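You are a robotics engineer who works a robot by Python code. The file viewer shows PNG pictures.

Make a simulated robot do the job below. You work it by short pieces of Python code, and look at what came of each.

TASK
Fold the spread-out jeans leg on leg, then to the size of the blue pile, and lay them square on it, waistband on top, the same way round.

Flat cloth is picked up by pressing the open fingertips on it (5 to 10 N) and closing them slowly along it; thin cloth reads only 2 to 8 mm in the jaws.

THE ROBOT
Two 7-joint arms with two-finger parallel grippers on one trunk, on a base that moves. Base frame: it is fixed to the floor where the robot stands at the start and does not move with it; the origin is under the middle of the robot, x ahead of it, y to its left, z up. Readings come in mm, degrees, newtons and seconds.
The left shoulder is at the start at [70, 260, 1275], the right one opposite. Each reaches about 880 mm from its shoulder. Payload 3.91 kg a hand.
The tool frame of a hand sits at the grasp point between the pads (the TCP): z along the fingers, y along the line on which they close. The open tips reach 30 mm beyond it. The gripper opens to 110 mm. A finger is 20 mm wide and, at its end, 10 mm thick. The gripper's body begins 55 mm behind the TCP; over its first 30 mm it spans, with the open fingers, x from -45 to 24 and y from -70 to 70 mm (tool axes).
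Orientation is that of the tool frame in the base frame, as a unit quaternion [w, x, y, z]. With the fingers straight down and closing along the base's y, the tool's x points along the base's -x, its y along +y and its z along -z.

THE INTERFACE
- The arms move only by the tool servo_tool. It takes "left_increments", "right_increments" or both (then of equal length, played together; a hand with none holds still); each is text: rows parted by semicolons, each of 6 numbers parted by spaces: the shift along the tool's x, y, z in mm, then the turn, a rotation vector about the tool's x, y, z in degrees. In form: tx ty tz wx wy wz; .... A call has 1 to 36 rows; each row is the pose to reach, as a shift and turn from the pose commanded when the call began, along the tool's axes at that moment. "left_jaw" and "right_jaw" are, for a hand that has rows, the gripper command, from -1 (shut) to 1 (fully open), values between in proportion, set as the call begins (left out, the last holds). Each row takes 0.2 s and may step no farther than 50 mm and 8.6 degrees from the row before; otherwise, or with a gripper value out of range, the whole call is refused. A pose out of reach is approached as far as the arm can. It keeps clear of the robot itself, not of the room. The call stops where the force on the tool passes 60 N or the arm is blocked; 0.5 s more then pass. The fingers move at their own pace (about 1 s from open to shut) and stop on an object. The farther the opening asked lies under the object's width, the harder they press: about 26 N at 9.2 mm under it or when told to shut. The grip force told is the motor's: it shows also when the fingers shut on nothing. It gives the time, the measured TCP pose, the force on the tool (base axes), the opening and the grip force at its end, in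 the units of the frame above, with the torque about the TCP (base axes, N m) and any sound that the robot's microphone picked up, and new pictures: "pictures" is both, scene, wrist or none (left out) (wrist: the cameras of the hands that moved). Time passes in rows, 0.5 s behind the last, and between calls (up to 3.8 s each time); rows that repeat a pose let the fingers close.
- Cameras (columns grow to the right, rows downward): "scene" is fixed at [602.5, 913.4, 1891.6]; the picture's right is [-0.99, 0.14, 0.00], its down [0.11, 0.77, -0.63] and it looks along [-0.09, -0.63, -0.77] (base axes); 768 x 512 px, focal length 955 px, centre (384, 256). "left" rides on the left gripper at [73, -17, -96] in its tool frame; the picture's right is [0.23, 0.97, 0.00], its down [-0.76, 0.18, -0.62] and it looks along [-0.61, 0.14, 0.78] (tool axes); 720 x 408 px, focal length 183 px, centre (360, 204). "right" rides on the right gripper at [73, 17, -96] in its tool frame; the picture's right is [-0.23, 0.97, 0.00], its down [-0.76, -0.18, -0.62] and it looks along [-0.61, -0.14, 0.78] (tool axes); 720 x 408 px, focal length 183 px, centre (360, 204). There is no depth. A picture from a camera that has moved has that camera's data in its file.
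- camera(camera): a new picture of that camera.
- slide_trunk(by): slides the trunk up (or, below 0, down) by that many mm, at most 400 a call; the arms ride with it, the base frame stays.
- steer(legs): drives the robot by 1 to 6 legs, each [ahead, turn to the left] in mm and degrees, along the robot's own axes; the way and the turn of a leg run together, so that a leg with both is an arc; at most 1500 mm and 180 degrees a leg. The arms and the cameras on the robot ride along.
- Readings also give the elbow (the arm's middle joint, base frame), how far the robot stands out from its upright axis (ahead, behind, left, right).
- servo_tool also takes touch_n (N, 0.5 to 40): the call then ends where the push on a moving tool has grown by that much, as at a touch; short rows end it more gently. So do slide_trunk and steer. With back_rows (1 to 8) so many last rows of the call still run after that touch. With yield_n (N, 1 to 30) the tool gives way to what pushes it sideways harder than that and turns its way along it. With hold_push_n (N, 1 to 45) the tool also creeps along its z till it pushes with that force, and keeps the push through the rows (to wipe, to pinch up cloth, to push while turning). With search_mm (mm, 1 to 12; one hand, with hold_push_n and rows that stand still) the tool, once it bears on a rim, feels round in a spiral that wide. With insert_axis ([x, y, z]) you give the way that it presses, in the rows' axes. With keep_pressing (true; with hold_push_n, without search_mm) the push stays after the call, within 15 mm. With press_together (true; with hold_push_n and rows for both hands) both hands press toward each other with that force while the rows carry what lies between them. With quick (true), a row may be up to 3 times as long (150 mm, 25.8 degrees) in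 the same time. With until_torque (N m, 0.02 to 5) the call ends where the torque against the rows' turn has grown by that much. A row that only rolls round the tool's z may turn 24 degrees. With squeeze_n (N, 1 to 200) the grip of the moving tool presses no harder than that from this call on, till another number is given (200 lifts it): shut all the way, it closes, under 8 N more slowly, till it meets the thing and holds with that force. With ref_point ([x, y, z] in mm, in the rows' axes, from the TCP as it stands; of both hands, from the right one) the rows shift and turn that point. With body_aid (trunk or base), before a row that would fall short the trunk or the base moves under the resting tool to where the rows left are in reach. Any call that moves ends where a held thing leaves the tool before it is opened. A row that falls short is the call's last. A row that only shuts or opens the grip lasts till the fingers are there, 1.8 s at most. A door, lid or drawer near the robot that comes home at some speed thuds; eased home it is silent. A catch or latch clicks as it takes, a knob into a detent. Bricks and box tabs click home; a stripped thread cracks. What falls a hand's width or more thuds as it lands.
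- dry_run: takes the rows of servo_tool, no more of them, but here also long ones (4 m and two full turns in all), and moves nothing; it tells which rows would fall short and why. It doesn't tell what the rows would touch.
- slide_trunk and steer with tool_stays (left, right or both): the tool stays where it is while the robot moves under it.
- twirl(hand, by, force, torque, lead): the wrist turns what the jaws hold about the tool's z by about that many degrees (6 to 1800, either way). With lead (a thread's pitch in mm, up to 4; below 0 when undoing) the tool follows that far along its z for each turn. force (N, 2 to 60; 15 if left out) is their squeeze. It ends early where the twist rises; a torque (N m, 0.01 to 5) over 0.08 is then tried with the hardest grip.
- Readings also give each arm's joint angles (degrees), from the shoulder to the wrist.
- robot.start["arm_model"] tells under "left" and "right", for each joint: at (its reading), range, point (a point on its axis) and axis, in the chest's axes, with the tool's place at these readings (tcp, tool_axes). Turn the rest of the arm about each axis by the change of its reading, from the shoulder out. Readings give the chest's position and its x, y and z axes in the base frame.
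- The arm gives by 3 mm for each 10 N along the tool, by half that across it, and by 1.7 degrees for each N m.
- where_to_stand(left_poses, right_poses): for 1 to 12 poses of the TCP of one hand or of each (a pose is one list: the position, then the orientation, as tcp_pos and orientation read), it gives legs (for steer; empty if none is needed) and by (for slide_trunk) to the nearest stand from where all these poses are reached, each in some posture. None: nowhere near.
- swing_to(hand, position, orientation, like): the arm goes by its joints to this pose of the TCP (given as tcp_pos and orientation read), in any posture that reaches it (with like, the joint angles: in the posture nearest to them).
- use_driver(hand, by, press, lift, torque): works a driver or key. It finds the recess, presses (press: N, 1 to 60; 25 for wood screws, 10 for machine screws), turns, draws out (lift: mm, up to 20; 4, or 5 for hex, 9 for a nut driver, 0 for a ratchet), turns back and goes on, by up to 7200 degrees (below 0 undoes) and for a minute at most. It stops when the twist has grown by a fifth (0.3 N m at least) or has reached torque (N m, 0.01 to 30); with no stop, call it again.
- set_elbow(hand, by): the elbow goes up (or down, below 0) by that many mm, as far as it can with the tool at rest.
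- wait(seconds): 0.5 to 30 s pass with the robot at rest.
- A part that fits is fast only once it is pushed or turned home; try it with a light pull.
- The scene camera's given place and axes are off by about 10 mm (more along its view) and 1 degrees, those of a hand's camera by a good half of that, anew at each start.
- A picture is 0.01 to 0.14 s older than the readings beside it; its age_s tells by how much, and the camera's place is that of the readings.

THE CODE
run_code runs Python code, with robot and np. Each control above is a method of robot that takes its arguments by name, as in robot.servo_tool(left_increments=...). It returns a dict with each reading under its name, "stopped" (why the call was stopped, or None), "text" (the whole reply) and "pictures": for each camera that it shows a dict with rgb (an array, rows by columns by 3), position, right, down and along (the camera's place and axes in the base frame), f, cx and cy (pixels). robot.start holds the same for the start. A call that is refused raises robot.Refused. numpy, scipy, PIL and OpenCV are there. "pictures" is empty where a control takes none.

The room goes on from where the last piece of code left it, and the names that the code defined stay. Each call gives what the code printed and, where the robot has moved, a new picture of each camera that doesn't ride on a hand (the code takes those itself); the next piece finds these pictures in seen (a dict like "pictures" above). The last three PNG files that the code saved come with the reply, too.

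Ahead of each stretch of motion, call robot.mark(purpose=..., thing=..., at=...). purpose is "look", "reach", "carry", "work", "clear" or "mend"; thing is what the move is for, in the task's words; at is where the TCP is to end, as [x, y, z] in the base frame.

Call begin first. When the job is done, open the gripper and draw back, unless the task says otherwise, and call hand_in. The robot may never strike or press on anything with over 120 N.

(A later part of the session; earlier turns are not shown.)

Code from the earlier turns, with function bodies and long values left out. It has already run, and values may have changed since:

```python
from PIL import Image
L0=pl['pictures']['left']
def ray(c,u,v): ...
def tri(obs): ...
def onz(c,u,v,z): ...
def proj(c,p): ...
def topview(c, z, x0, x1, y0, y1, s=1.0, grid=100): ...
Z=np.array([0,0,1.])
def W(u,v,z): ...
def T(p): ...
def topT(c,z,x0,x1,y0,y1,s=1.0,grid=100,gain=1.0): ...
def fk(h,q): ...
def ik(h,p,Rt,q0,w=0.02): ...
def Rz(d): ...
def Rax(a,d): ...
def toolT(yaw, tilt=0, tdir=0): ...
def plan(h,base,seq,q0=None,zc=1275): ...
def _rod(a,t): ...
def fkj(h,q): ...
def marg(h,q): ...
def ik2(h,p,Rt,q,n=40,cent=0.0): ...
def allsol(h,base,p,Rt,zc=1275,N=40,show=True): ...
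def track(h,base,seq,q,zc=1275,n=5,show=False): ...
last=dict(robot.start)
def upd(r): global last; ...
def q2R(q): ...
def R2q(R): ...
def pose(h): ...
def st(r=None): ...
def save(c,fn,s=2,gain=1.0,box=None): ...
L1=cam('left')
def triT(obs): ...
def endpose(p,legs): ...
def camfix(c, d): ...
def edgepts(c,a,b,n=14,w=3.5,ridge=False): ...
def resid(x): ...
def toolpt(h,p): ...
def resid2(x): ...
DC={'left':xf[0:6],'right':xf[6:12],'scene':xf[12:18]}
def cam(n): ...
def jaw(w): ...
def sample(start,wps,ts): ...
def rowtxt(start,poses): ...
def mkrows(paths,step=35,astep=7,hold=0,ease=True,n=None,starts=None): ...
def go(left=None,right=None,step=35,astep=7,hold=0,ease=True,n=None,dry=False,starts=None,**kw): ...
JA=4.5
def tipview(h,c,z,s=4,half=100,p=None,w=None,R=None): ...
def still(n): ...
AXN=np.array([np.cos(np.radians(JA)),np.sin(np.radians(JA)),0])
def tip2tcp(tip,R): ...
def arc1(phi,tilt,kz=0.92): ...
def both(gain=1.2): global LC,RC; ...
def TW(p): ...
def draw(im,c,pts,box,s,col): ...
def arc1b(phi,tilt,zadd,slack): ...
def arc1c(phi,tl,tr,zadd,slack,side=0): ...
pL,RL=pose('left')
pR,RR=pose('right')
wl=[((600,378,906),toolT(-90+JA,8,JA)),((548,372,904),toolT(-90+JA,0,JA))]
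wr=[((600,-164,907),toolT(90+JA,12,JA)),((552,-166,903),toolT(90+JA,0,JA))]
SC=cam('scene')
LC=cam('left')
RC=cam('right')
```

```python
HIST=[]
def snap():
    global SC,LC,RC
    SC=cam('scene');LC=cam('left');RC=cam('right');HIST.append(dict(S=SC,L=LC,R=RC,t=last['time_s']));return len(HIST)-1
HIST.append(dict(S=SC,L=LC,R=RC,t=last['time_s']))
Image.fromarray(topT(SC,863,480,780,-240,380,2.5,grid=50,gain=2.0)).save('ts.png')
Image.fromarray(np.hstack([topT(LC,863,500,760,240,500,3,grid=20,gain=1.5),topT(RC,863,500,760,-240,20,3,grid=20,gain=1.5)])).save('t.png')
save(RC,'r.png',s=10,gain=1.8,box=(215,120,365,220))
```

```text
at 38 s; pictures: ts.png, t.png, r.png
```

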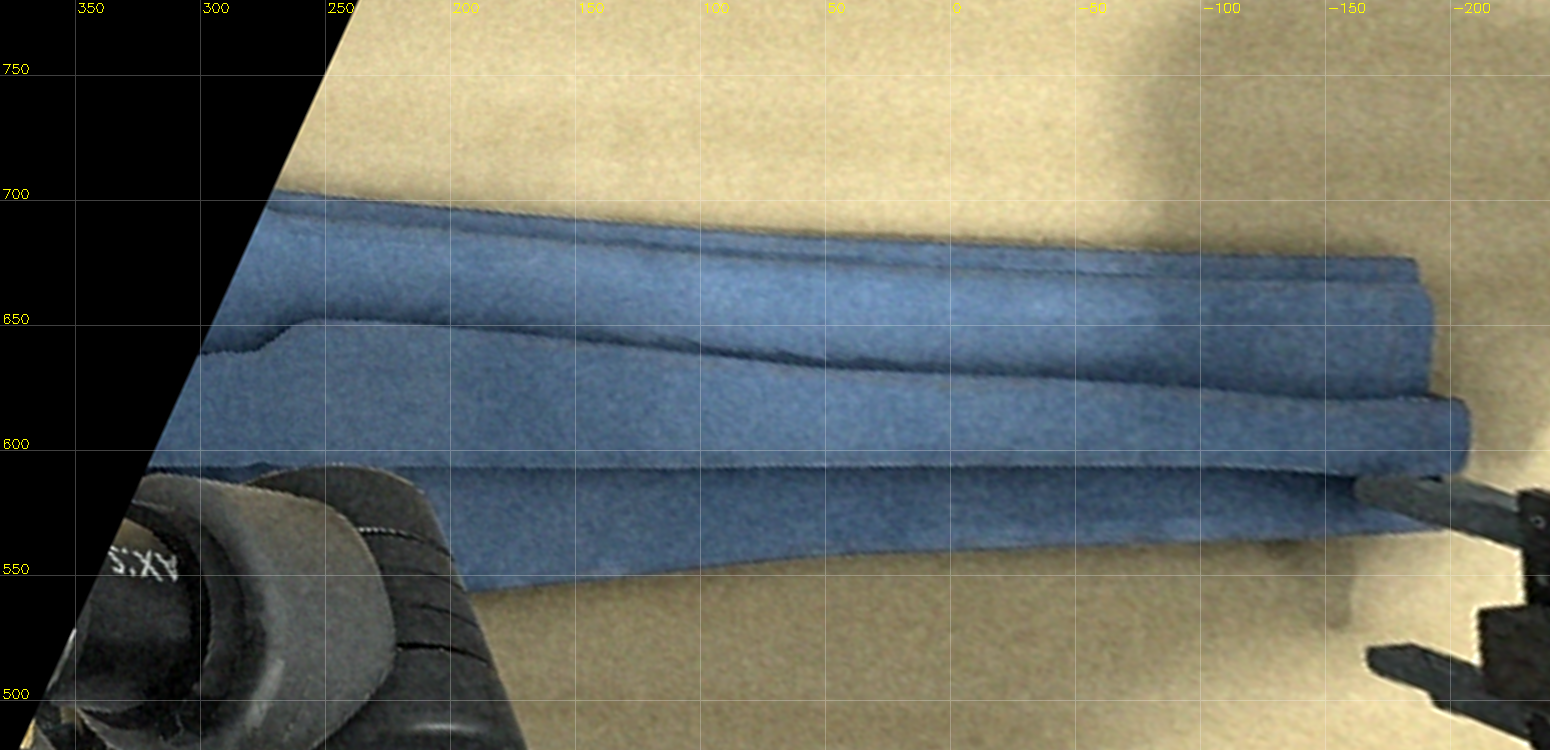

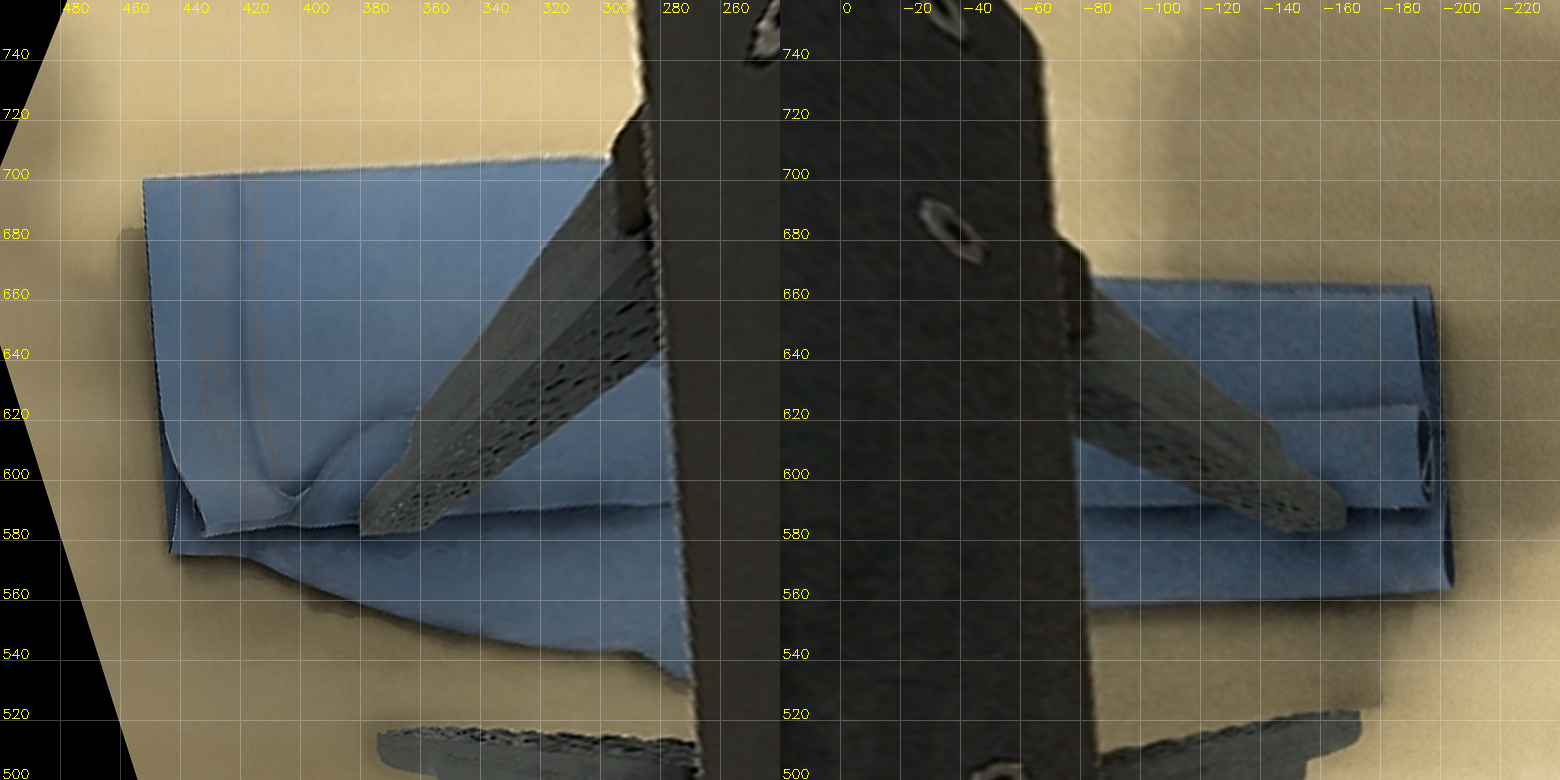

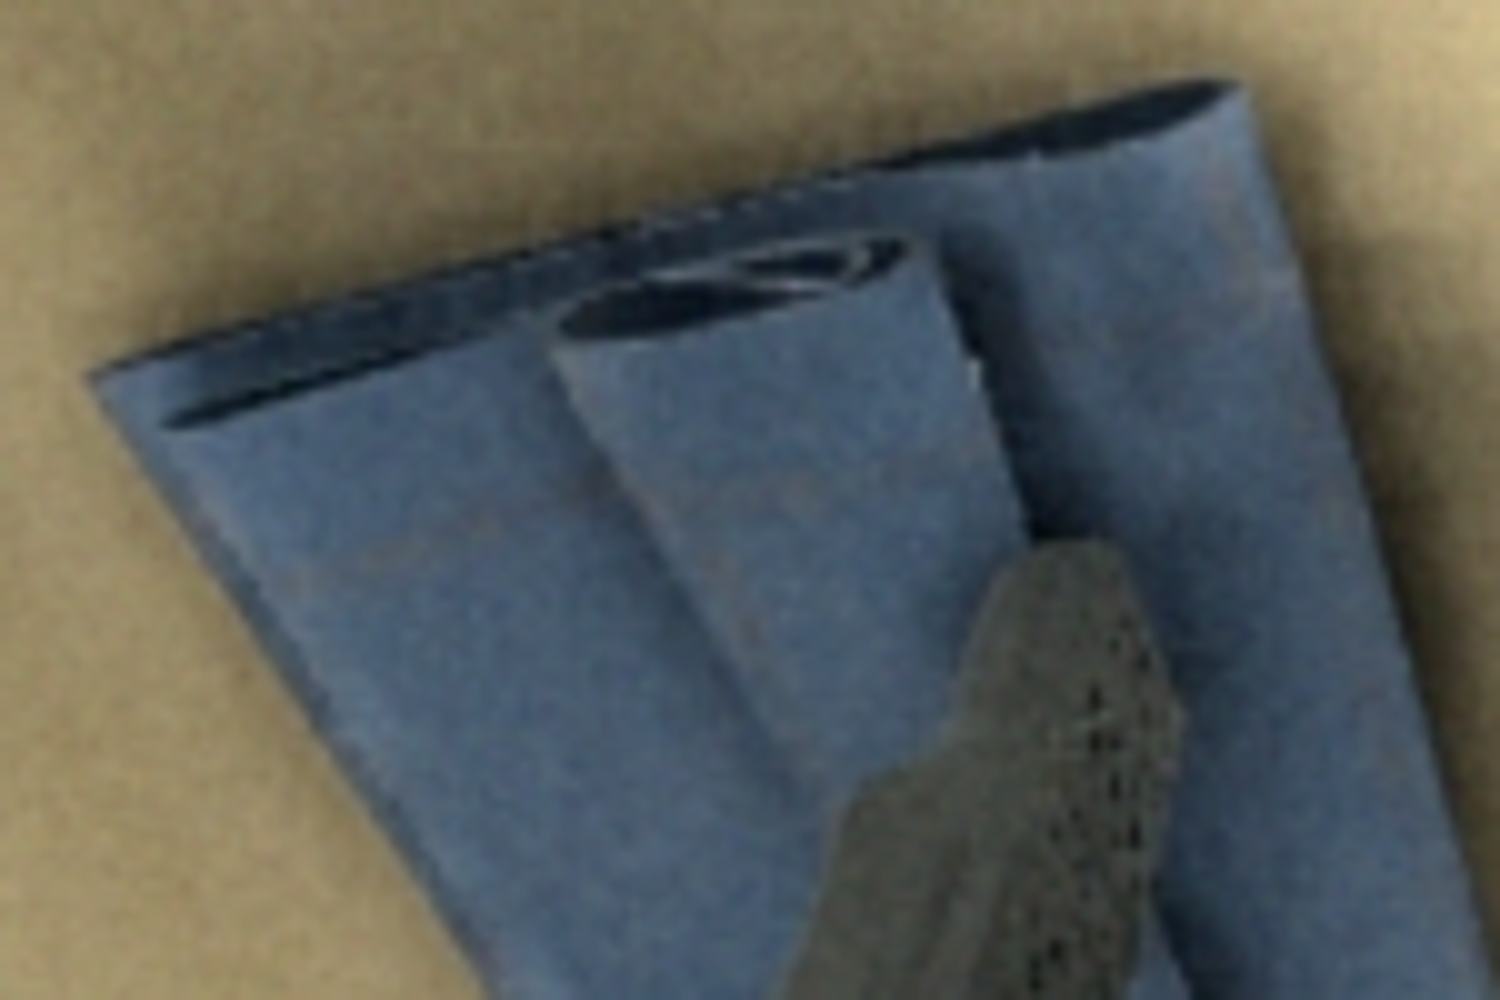

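```python
def farpose(h,u,v,z,tilt=-6,w=100):
    R=toolT((-90 if h=='left' else 90),tilt,0);sy=1 if h=='left' else -1
    return (np.array([u,v,z])-R@np.array([0,sy*w/2,30]),R)
wl=[farpose('left',610,345,900,-2),farpose('left',655,262,898),farpose('left',659,250,872)]
wr=[farpose('right',606,-150,895,-2),farpose('right',630,-100,893),farpose('right',632,-92,872)]
robot.mark(purpose='mend',thing='jeans',at=[float(x) for x in TW(wl[-1][0])])
r=go(wl,wr,step=22,left_jaw=jaw(100),right_jaw=jaw(100))
snap()
Image.fromarray(np.hstack([tipview('left',LC,864)[:800,:800],tipview('right',RC,864)[:800,:800]])).save('t.png')
save(LC,'l.png',s=3,gain=1.4,box=(160,10,600,280));save(RC,'r.png',s=3,gain=1.4,box=(120,10,560,270))
```

```text
stopped: None t 42.6
left T [612.9 249.6 907.1] z [-0.1   0.   -0.99] y [ 0.99  0.   -0.1 ] F [ 0.1  0.3 -0.4] w 99.6 gf 0.1 q [  70.   16. -117.  112.  -66.  -24.   96.]
right T [585.1 -91.6 906.3] z [-0.11 -0.   -0.99] y [-0.99 -0.01  0.11] F [ 0.2 -0.1  0.1] w 100.4 gf 0.1 q [  66.   31. -113.  118.  -68.  -28.   82.]
base [233.0, 207.7, 14.3] chest [237.0, 206.6, 1400.4]
at 43 s; pictures: scene, t.png, l.png, r.png
```

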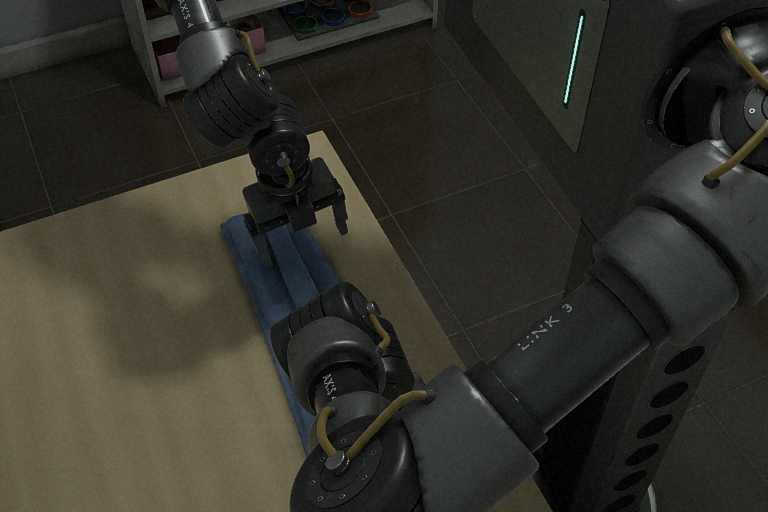

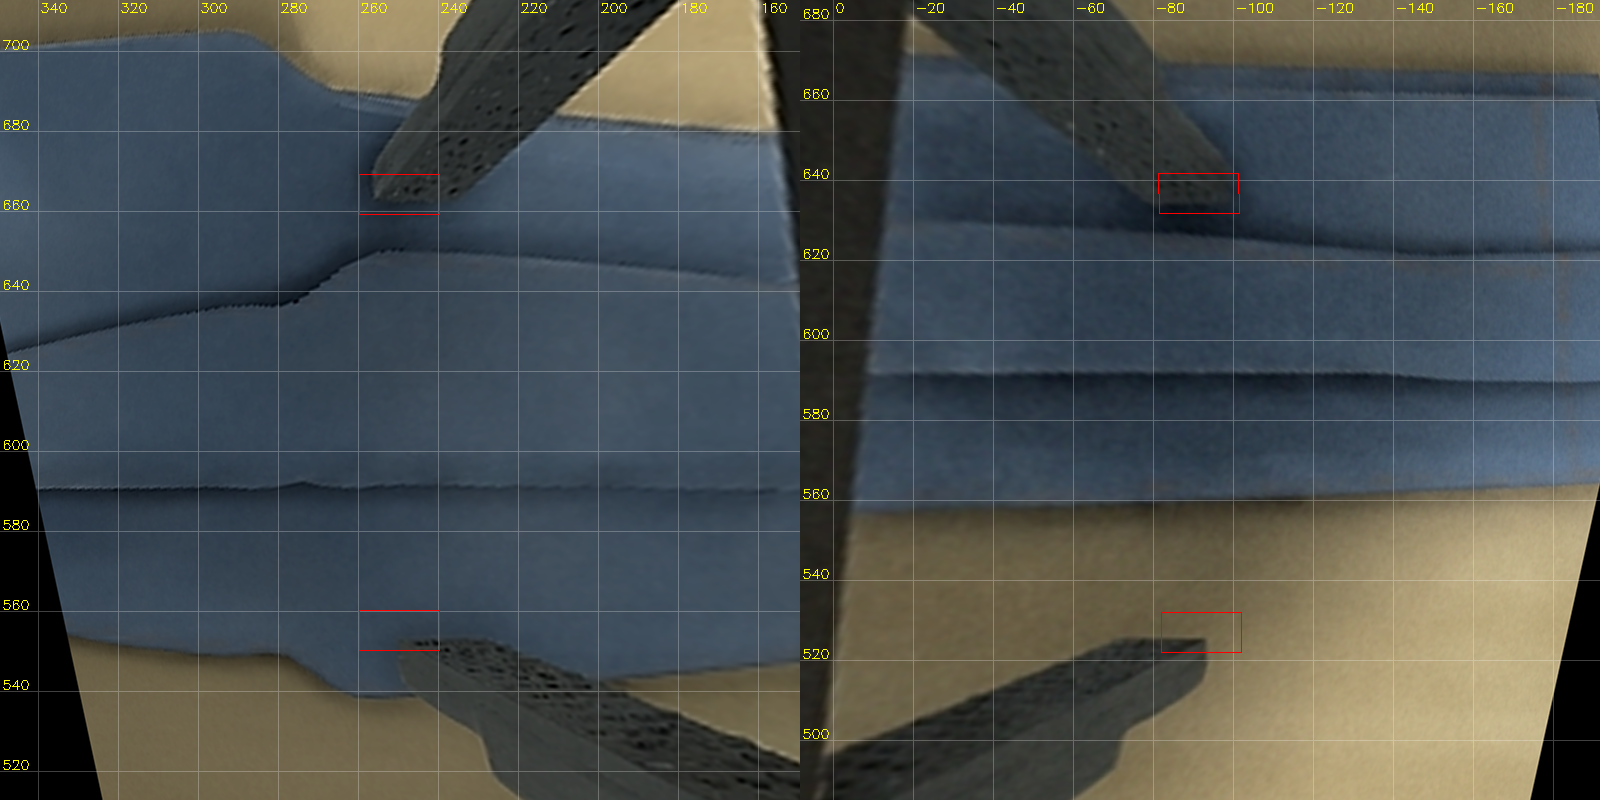

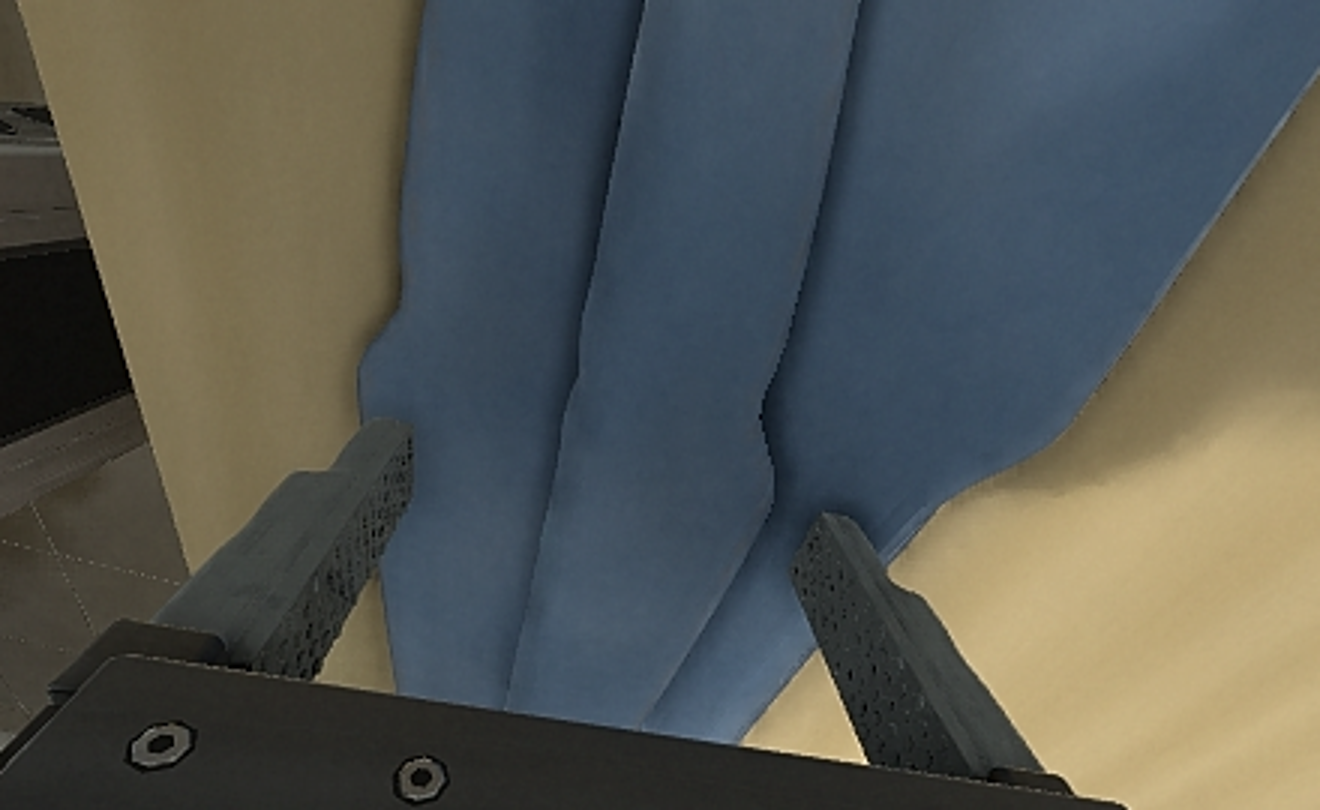

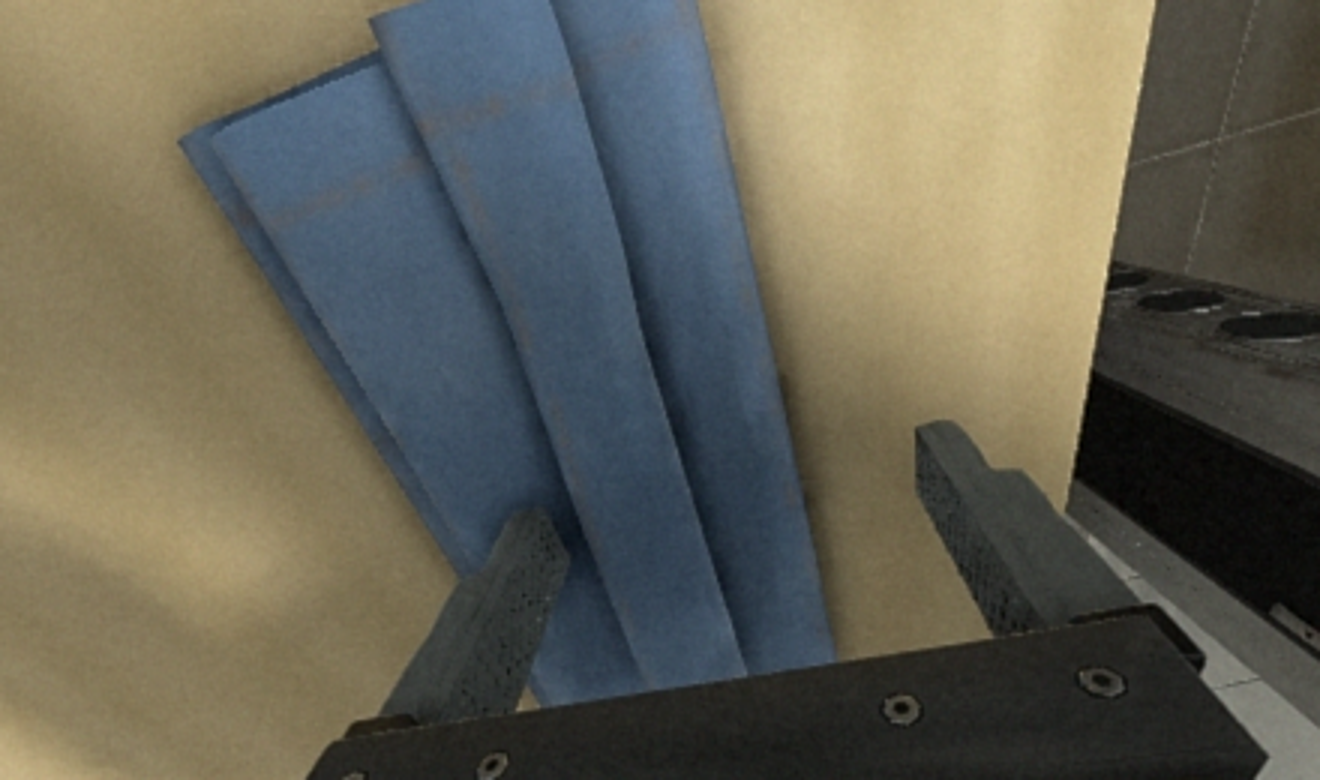

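```python
wl=[farpose('left',656,250,860),farpose('left',640,250,859),farpose('left',620,249,861),farpose('left',600,248,864)]
wr=[farpose('right',631,-92,860),farpose('right',621,-92,859),farpose('right',608,-92,860),farpose('right',596,-92,862)]
robot.mark(purpose='mend',thing='jeans',at=[float(x) for x in TW(farpose('left',525,245,868)[0])])
r=go(wl,wr,step=10)
snap()
save(LC,'l.png',s=3,gain=1.4,box=(160,10,600,280));save(RC,'r.png',s=3,gain=1.4,box=(120,10,560,270))
```

```text
stopped: None t 45.0
left T [553.4 247.8 898.7] z [-0.11 -0.   -0.99] y [ 0.99  0.   -0.11] F [ 0.2  0.2 -0.5] w 99.6 gf 0.2 q [  66.   14. -120.  119.  -67.  -31.  105.]
right T [549.6 -92.5 896.8] z [-0.11 -0.   -0.99] y [-0.99  0.    0.11] F [ 0.2 -0.2  0.1] w 100.4 gf 0.0 q [  63.   31. -114.  121.  -68.  -33.   86.]
base [233.0, 207.7, 14.3] chest [237.0, 206.2, 1399.3]
at 45 s; pictures: scene, l.png, r.png
```

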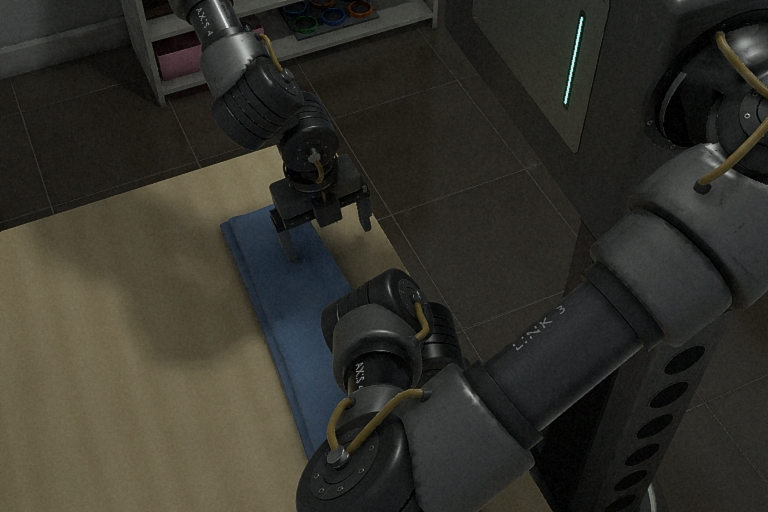

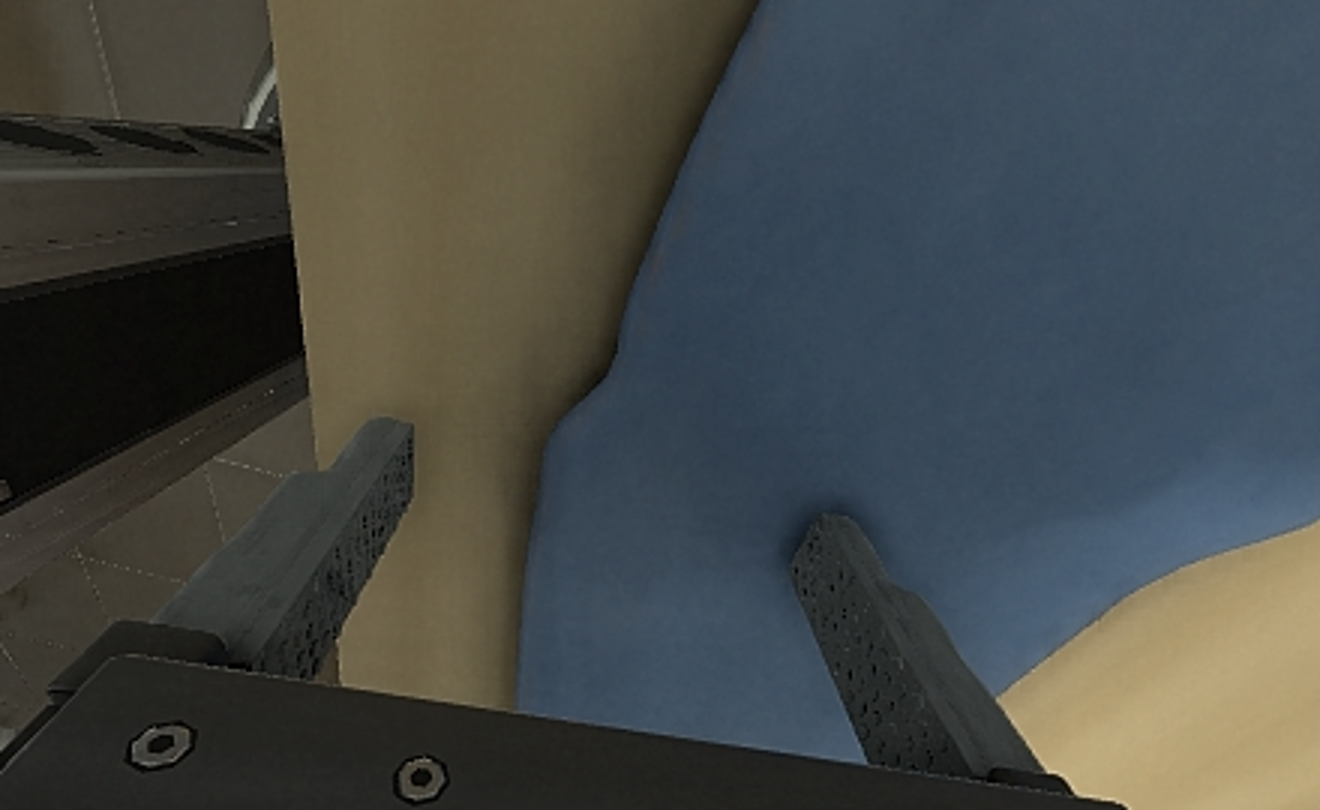

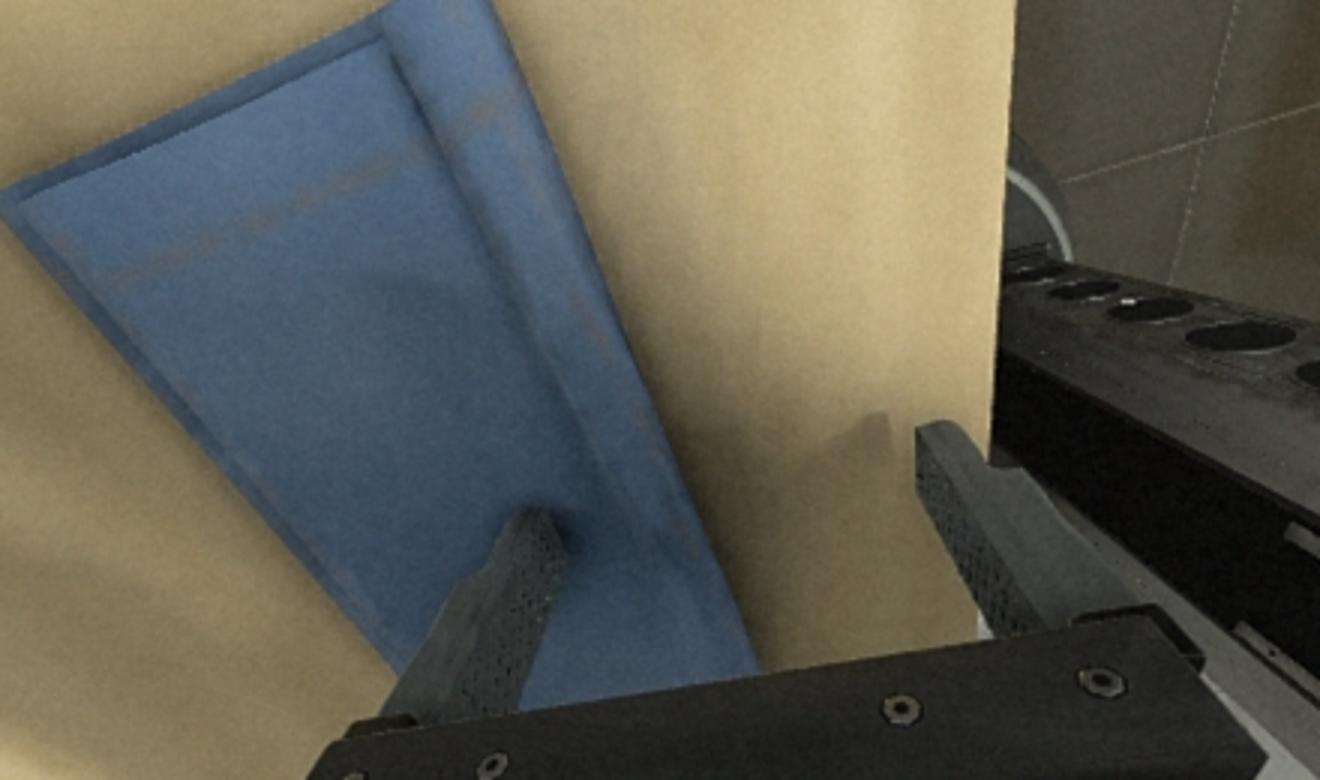

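```python
Image.fromarray(np.hstack([topT(LC,860,480,740,130,390,3,grid=20,gain=1.5),topT(RC,862,480,740,-240,20,3,grid=20,gain=1.5)])).save('t.png')
save(SC,'s.png',s=5,gain=2.0,box=(200,170,400,400))
```

```text
at 45 s; pictures: t.png, s.png
```

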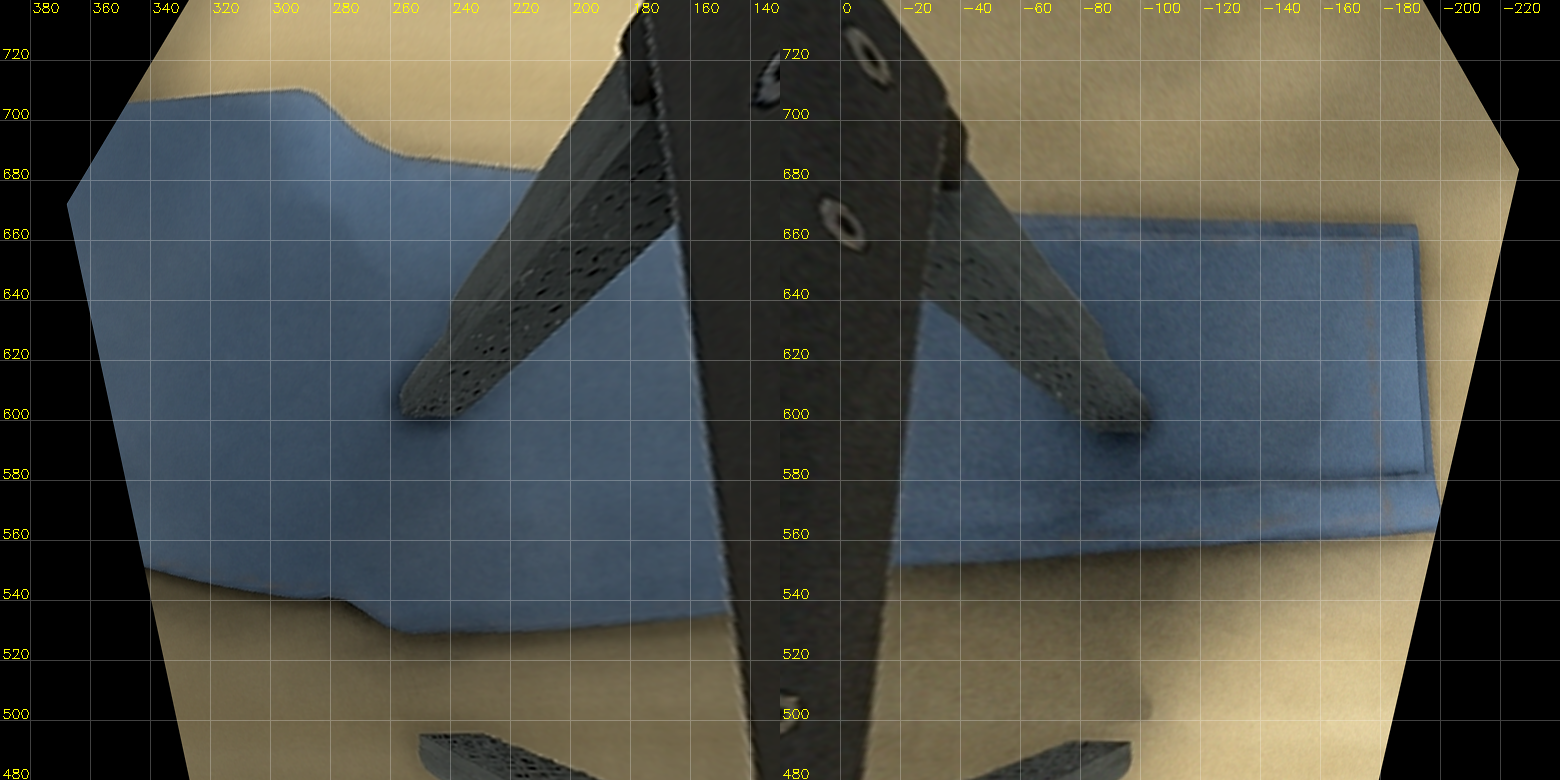

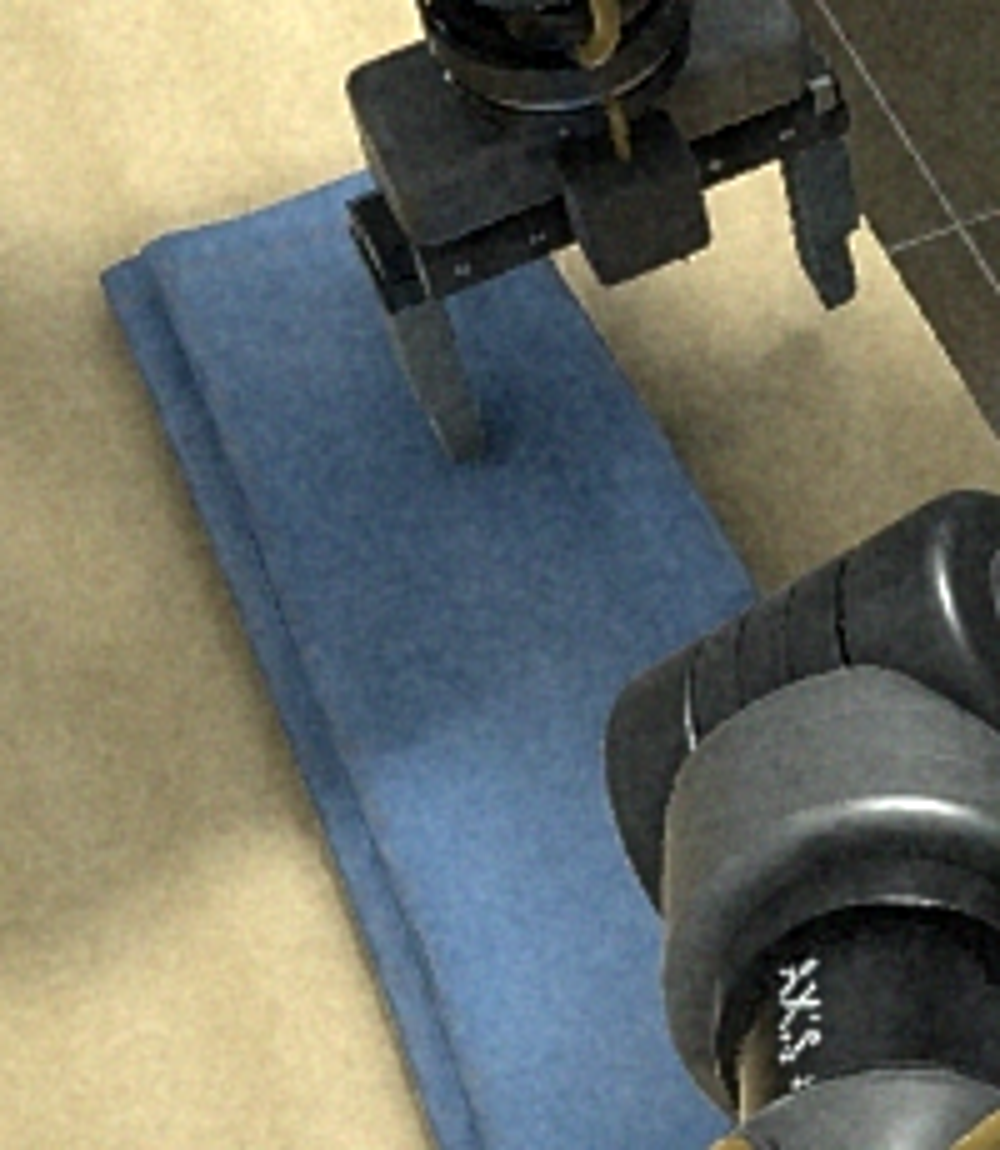

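```python
L0c=camfix(L0,DC['left']);L1c=camfix(L1,DC['left'])
for n,a_,b_ in [('wb right',(693,237),(580,210)),('far left',(595,860),(578,788)),('far right',(215,815),(250,737)),('near left',(1300,305),(1077,267)),('hem',(830,710),(750,638)),('low wb',(630,155),(545,153)),('seam l',(1035,435),(868,380))]:
    print(n,triT([(L0c,490+a_[0]/8,140+a_[1]/8),(L1c,460+b_[0]/8,120+b_[1]/8)]))
Image.fromarray(np.hstack([topT(L0c,893,600,950,660,980,2.4,grid=50,gain=1.5),topT(L1c,893,600,950,660,980,2.4,grid=50,gain=1.5)])).save('t.png')
base=(282,133,-2.1)
print('step 2')
for tl in (0,15,25):
  track('right',base,[((617,-178,885),toolT(180)),((617,20,1060),toolT(180,tl/2,-90)),((617,190,900),toolT(180,tl,-90))],[66,31,-113,118,-68,-28,-8],1400,show=True)
print('step 3')
for tl in (0,15,25):
  track('left',base,[((640,435,885),toolT(180)),((640,240,1060),toolT(180,tl/2,90)),((640,45,915),toolT(180,tl,90))],[66,31,-113,118,-68,-28,-8],1400,show=True)
```

```text
wb right (array([649., 738., 888.]), [0.2, 0.2])
far left (array([907., 871., 889.]), [1.3, 1.3])
far right (array([862., 712., 898.]), [0.7, 0.7])
near left (array([678., 910., 887.]), [0.5, 0.5])
hem (array([823., 887., 895.]), [0.7, 0.7])
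low wb (array([643., 748., 854.]), [0.1, 0.1])
seam l (array([708., 853., 901.]), [0.3, 0.3])
step 2
right [ 617 -178  885] e0 m27 [  65.   45. -113.  112.  -57.  -31.  -30.] elb [ 588. -386. 1266.] wr [ 617. -178. 1075.]
right [ 617   20 1060] e0 m13 [  99.    6. -121.  131.  -61.  -12.   27.] elb [ 719. -156. 1443.] wr [ 617.   20. 1250.]
right [617 190 900] e0 m8 [  69.  -15. -117.   86.  -67.  -18.   10.] elb [ 676.  -17. 1259.] wr [ 617.  190. 1090.]
right [ 617 -178  885] e0 m27 [  65.   45. -113.  112.  -57.  -31.  -30.] elb [ 588. -386. 1266.] wr [ 617. -178. 1075.]
right [ 617   20 1060] e0 m15 [ 101.   -1. -123.  128.  -63.   -7.   32.] elb [ 717. -111. 1455.] wr [ 617.   45. 1248.]
right [617 190 900] e57 m2 [  67.  -21. -120.   70.  -80.  -10.   10.] elb [ 659.   19. 1254.] wr [ 644.  203. 1072.]
right [ 617 -178  885] e0 m27 [  65.   45. -113.  112.  -57.  -31.  -30.] elb [ 588. -386. 1266.] wr [ 617. -178. 1075.]
right [ 617   20 1060] e0 m17 [ 102.   -5. -124.  126.  -65.   -3.   34.] elb [ 714.  -84. 1459.] wr [ 617.   61. 1246.]
right [617 190 900] e132 m2 [  66.  -21. -127.   60.  -82.   -3.    9.] elb [ 655.   18. 1244.] wr [ 679.  173. 1041.]
step 3
left [640 435 885] e0 m28 [  64.   48. -112.  112.  -56.  -31.  -30.] elb [ 613.  642. 1269.] wr [ 640.  435. 1075.]
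left [ 640  240 1060] e0 m14 [  99.   10. -122.  130.  -61.  -12.   26.] elb [ 738.  418. 1443.] wr [ 640.  240. 1250.]
left [640  45 915] e0 m8 [  72.  -15. -117.   83.  -66.  -14.   11.] elb [ 693.  251. 1278.] wr [ 640.   45. 1105.]
left [640 435 885] e0 m28 [  64.   48. -112.  112.  -56.  -31.  -30.] elb [ 613.  642. 1269.] wr [ 640.  435. 1075.]
left [ 640  240 1060] e0 m16 [ 101.    3. -124.  127.  -63.   -6.   31.] elb [ 737.  373. 1456.] wr [ 640.  215. 1248.]
left [640  45 915] e62 m2 [  71.  -21. -120.   66.  -79.   -5.   10.] elb [ 675.  218. 1272.] wr [ 673.   35. 1088.]
left [640 435 885] e0 m28 [  64.   48. -112.  112.  -56.  -31.  -30.] elb [ 613.  642. 1269.] wr [ 640.  435. 1075.]
left [ 640  240 1060] e0 m17 [ 102.   -1. -125.  125.  -65.   -2.   33.] elb [ 733.  345. 1460.] wr [ 640.  199. 1246.]
left [640  45 915] e140 m2 [  69.  -21. -127.   56.  -82.    2.    7.] elb [ 671.  220. 1261.] wr [ 713.   66. 1059.]
at 45 s; pictures: t.png
```

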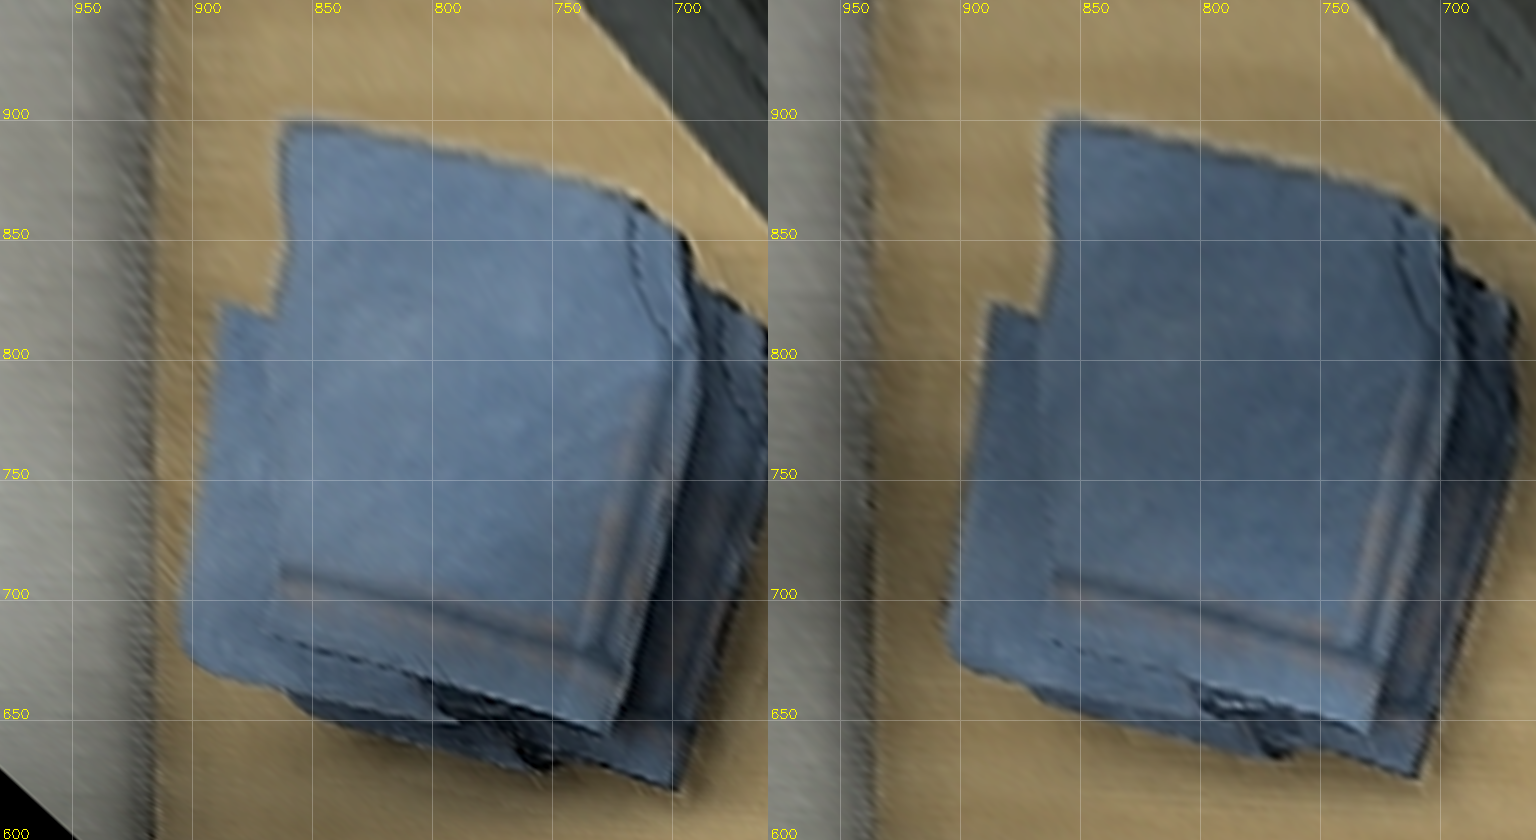

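```python
O=np.array([705,454,0.]);AA=np.array([np.sin(np.radians(JA)),-np.cos(np.radians(JA)),0])
def SD(s,d,z): return O+AA*s+AXN*d+Z*z
def toSD(p): p=np.array(p,float)-O;return np.round([p@AA,p@AXN,p[2]],1)
pL,RL=pose('left');pR,RR=pose('right')
YW=180+JA
wl=[(pL+[8,8,45],toolT(-96)),((615,340,1050),toolT(-135)),((690,440,1110),toolT(YW))]
wr=[(pR+[4,-2,40],toolT(96)),((585,-135,955),toolT(140)),(SD(616,-138,925),toolT(YW))]
go(wl,wr,dry=True,astep=8)
robot.mark(purpose='reach',thing='jeans hems',at=[float(x) for x in TW(SD(616,-138,885))])
r=go(wl,wr,astep=8,left_jaw=jaw(42),right_jaw=jaw(42))
snap();save(LC,'l.png',gain=1.3);save(RC,'r.png',gain=1.3)
Image.fromarray(tipview('right',RC,857)).save('t.png')
```

```text
every row is in reach
stopped: None t 50.1
left T [ 689.4  440.7 1110.8] z [ 0.  0. -1.] y [ 0.08 -1.    0.  ] F [ 0.1 -0.  -0.5] w 42.5 gf 0.1 q [ 103.   51. -115.  132.  -73.   -4.   -5.]
right T [ 616.7 -170.   925.2] z [ 0.  0. -1.] y [ 0.08 -1.   -0.  ] F [-0.  -0.1  0.4] w 41.8 gf 0.0 q [  72.   44. -117.  120.  -60.  -30.  -26.]
base [233.0, 207.7, 14.3] chest [237.1, 206.8, 1400.7]
at 50 s; pictures: scene, l.png, r.png, t.png
```

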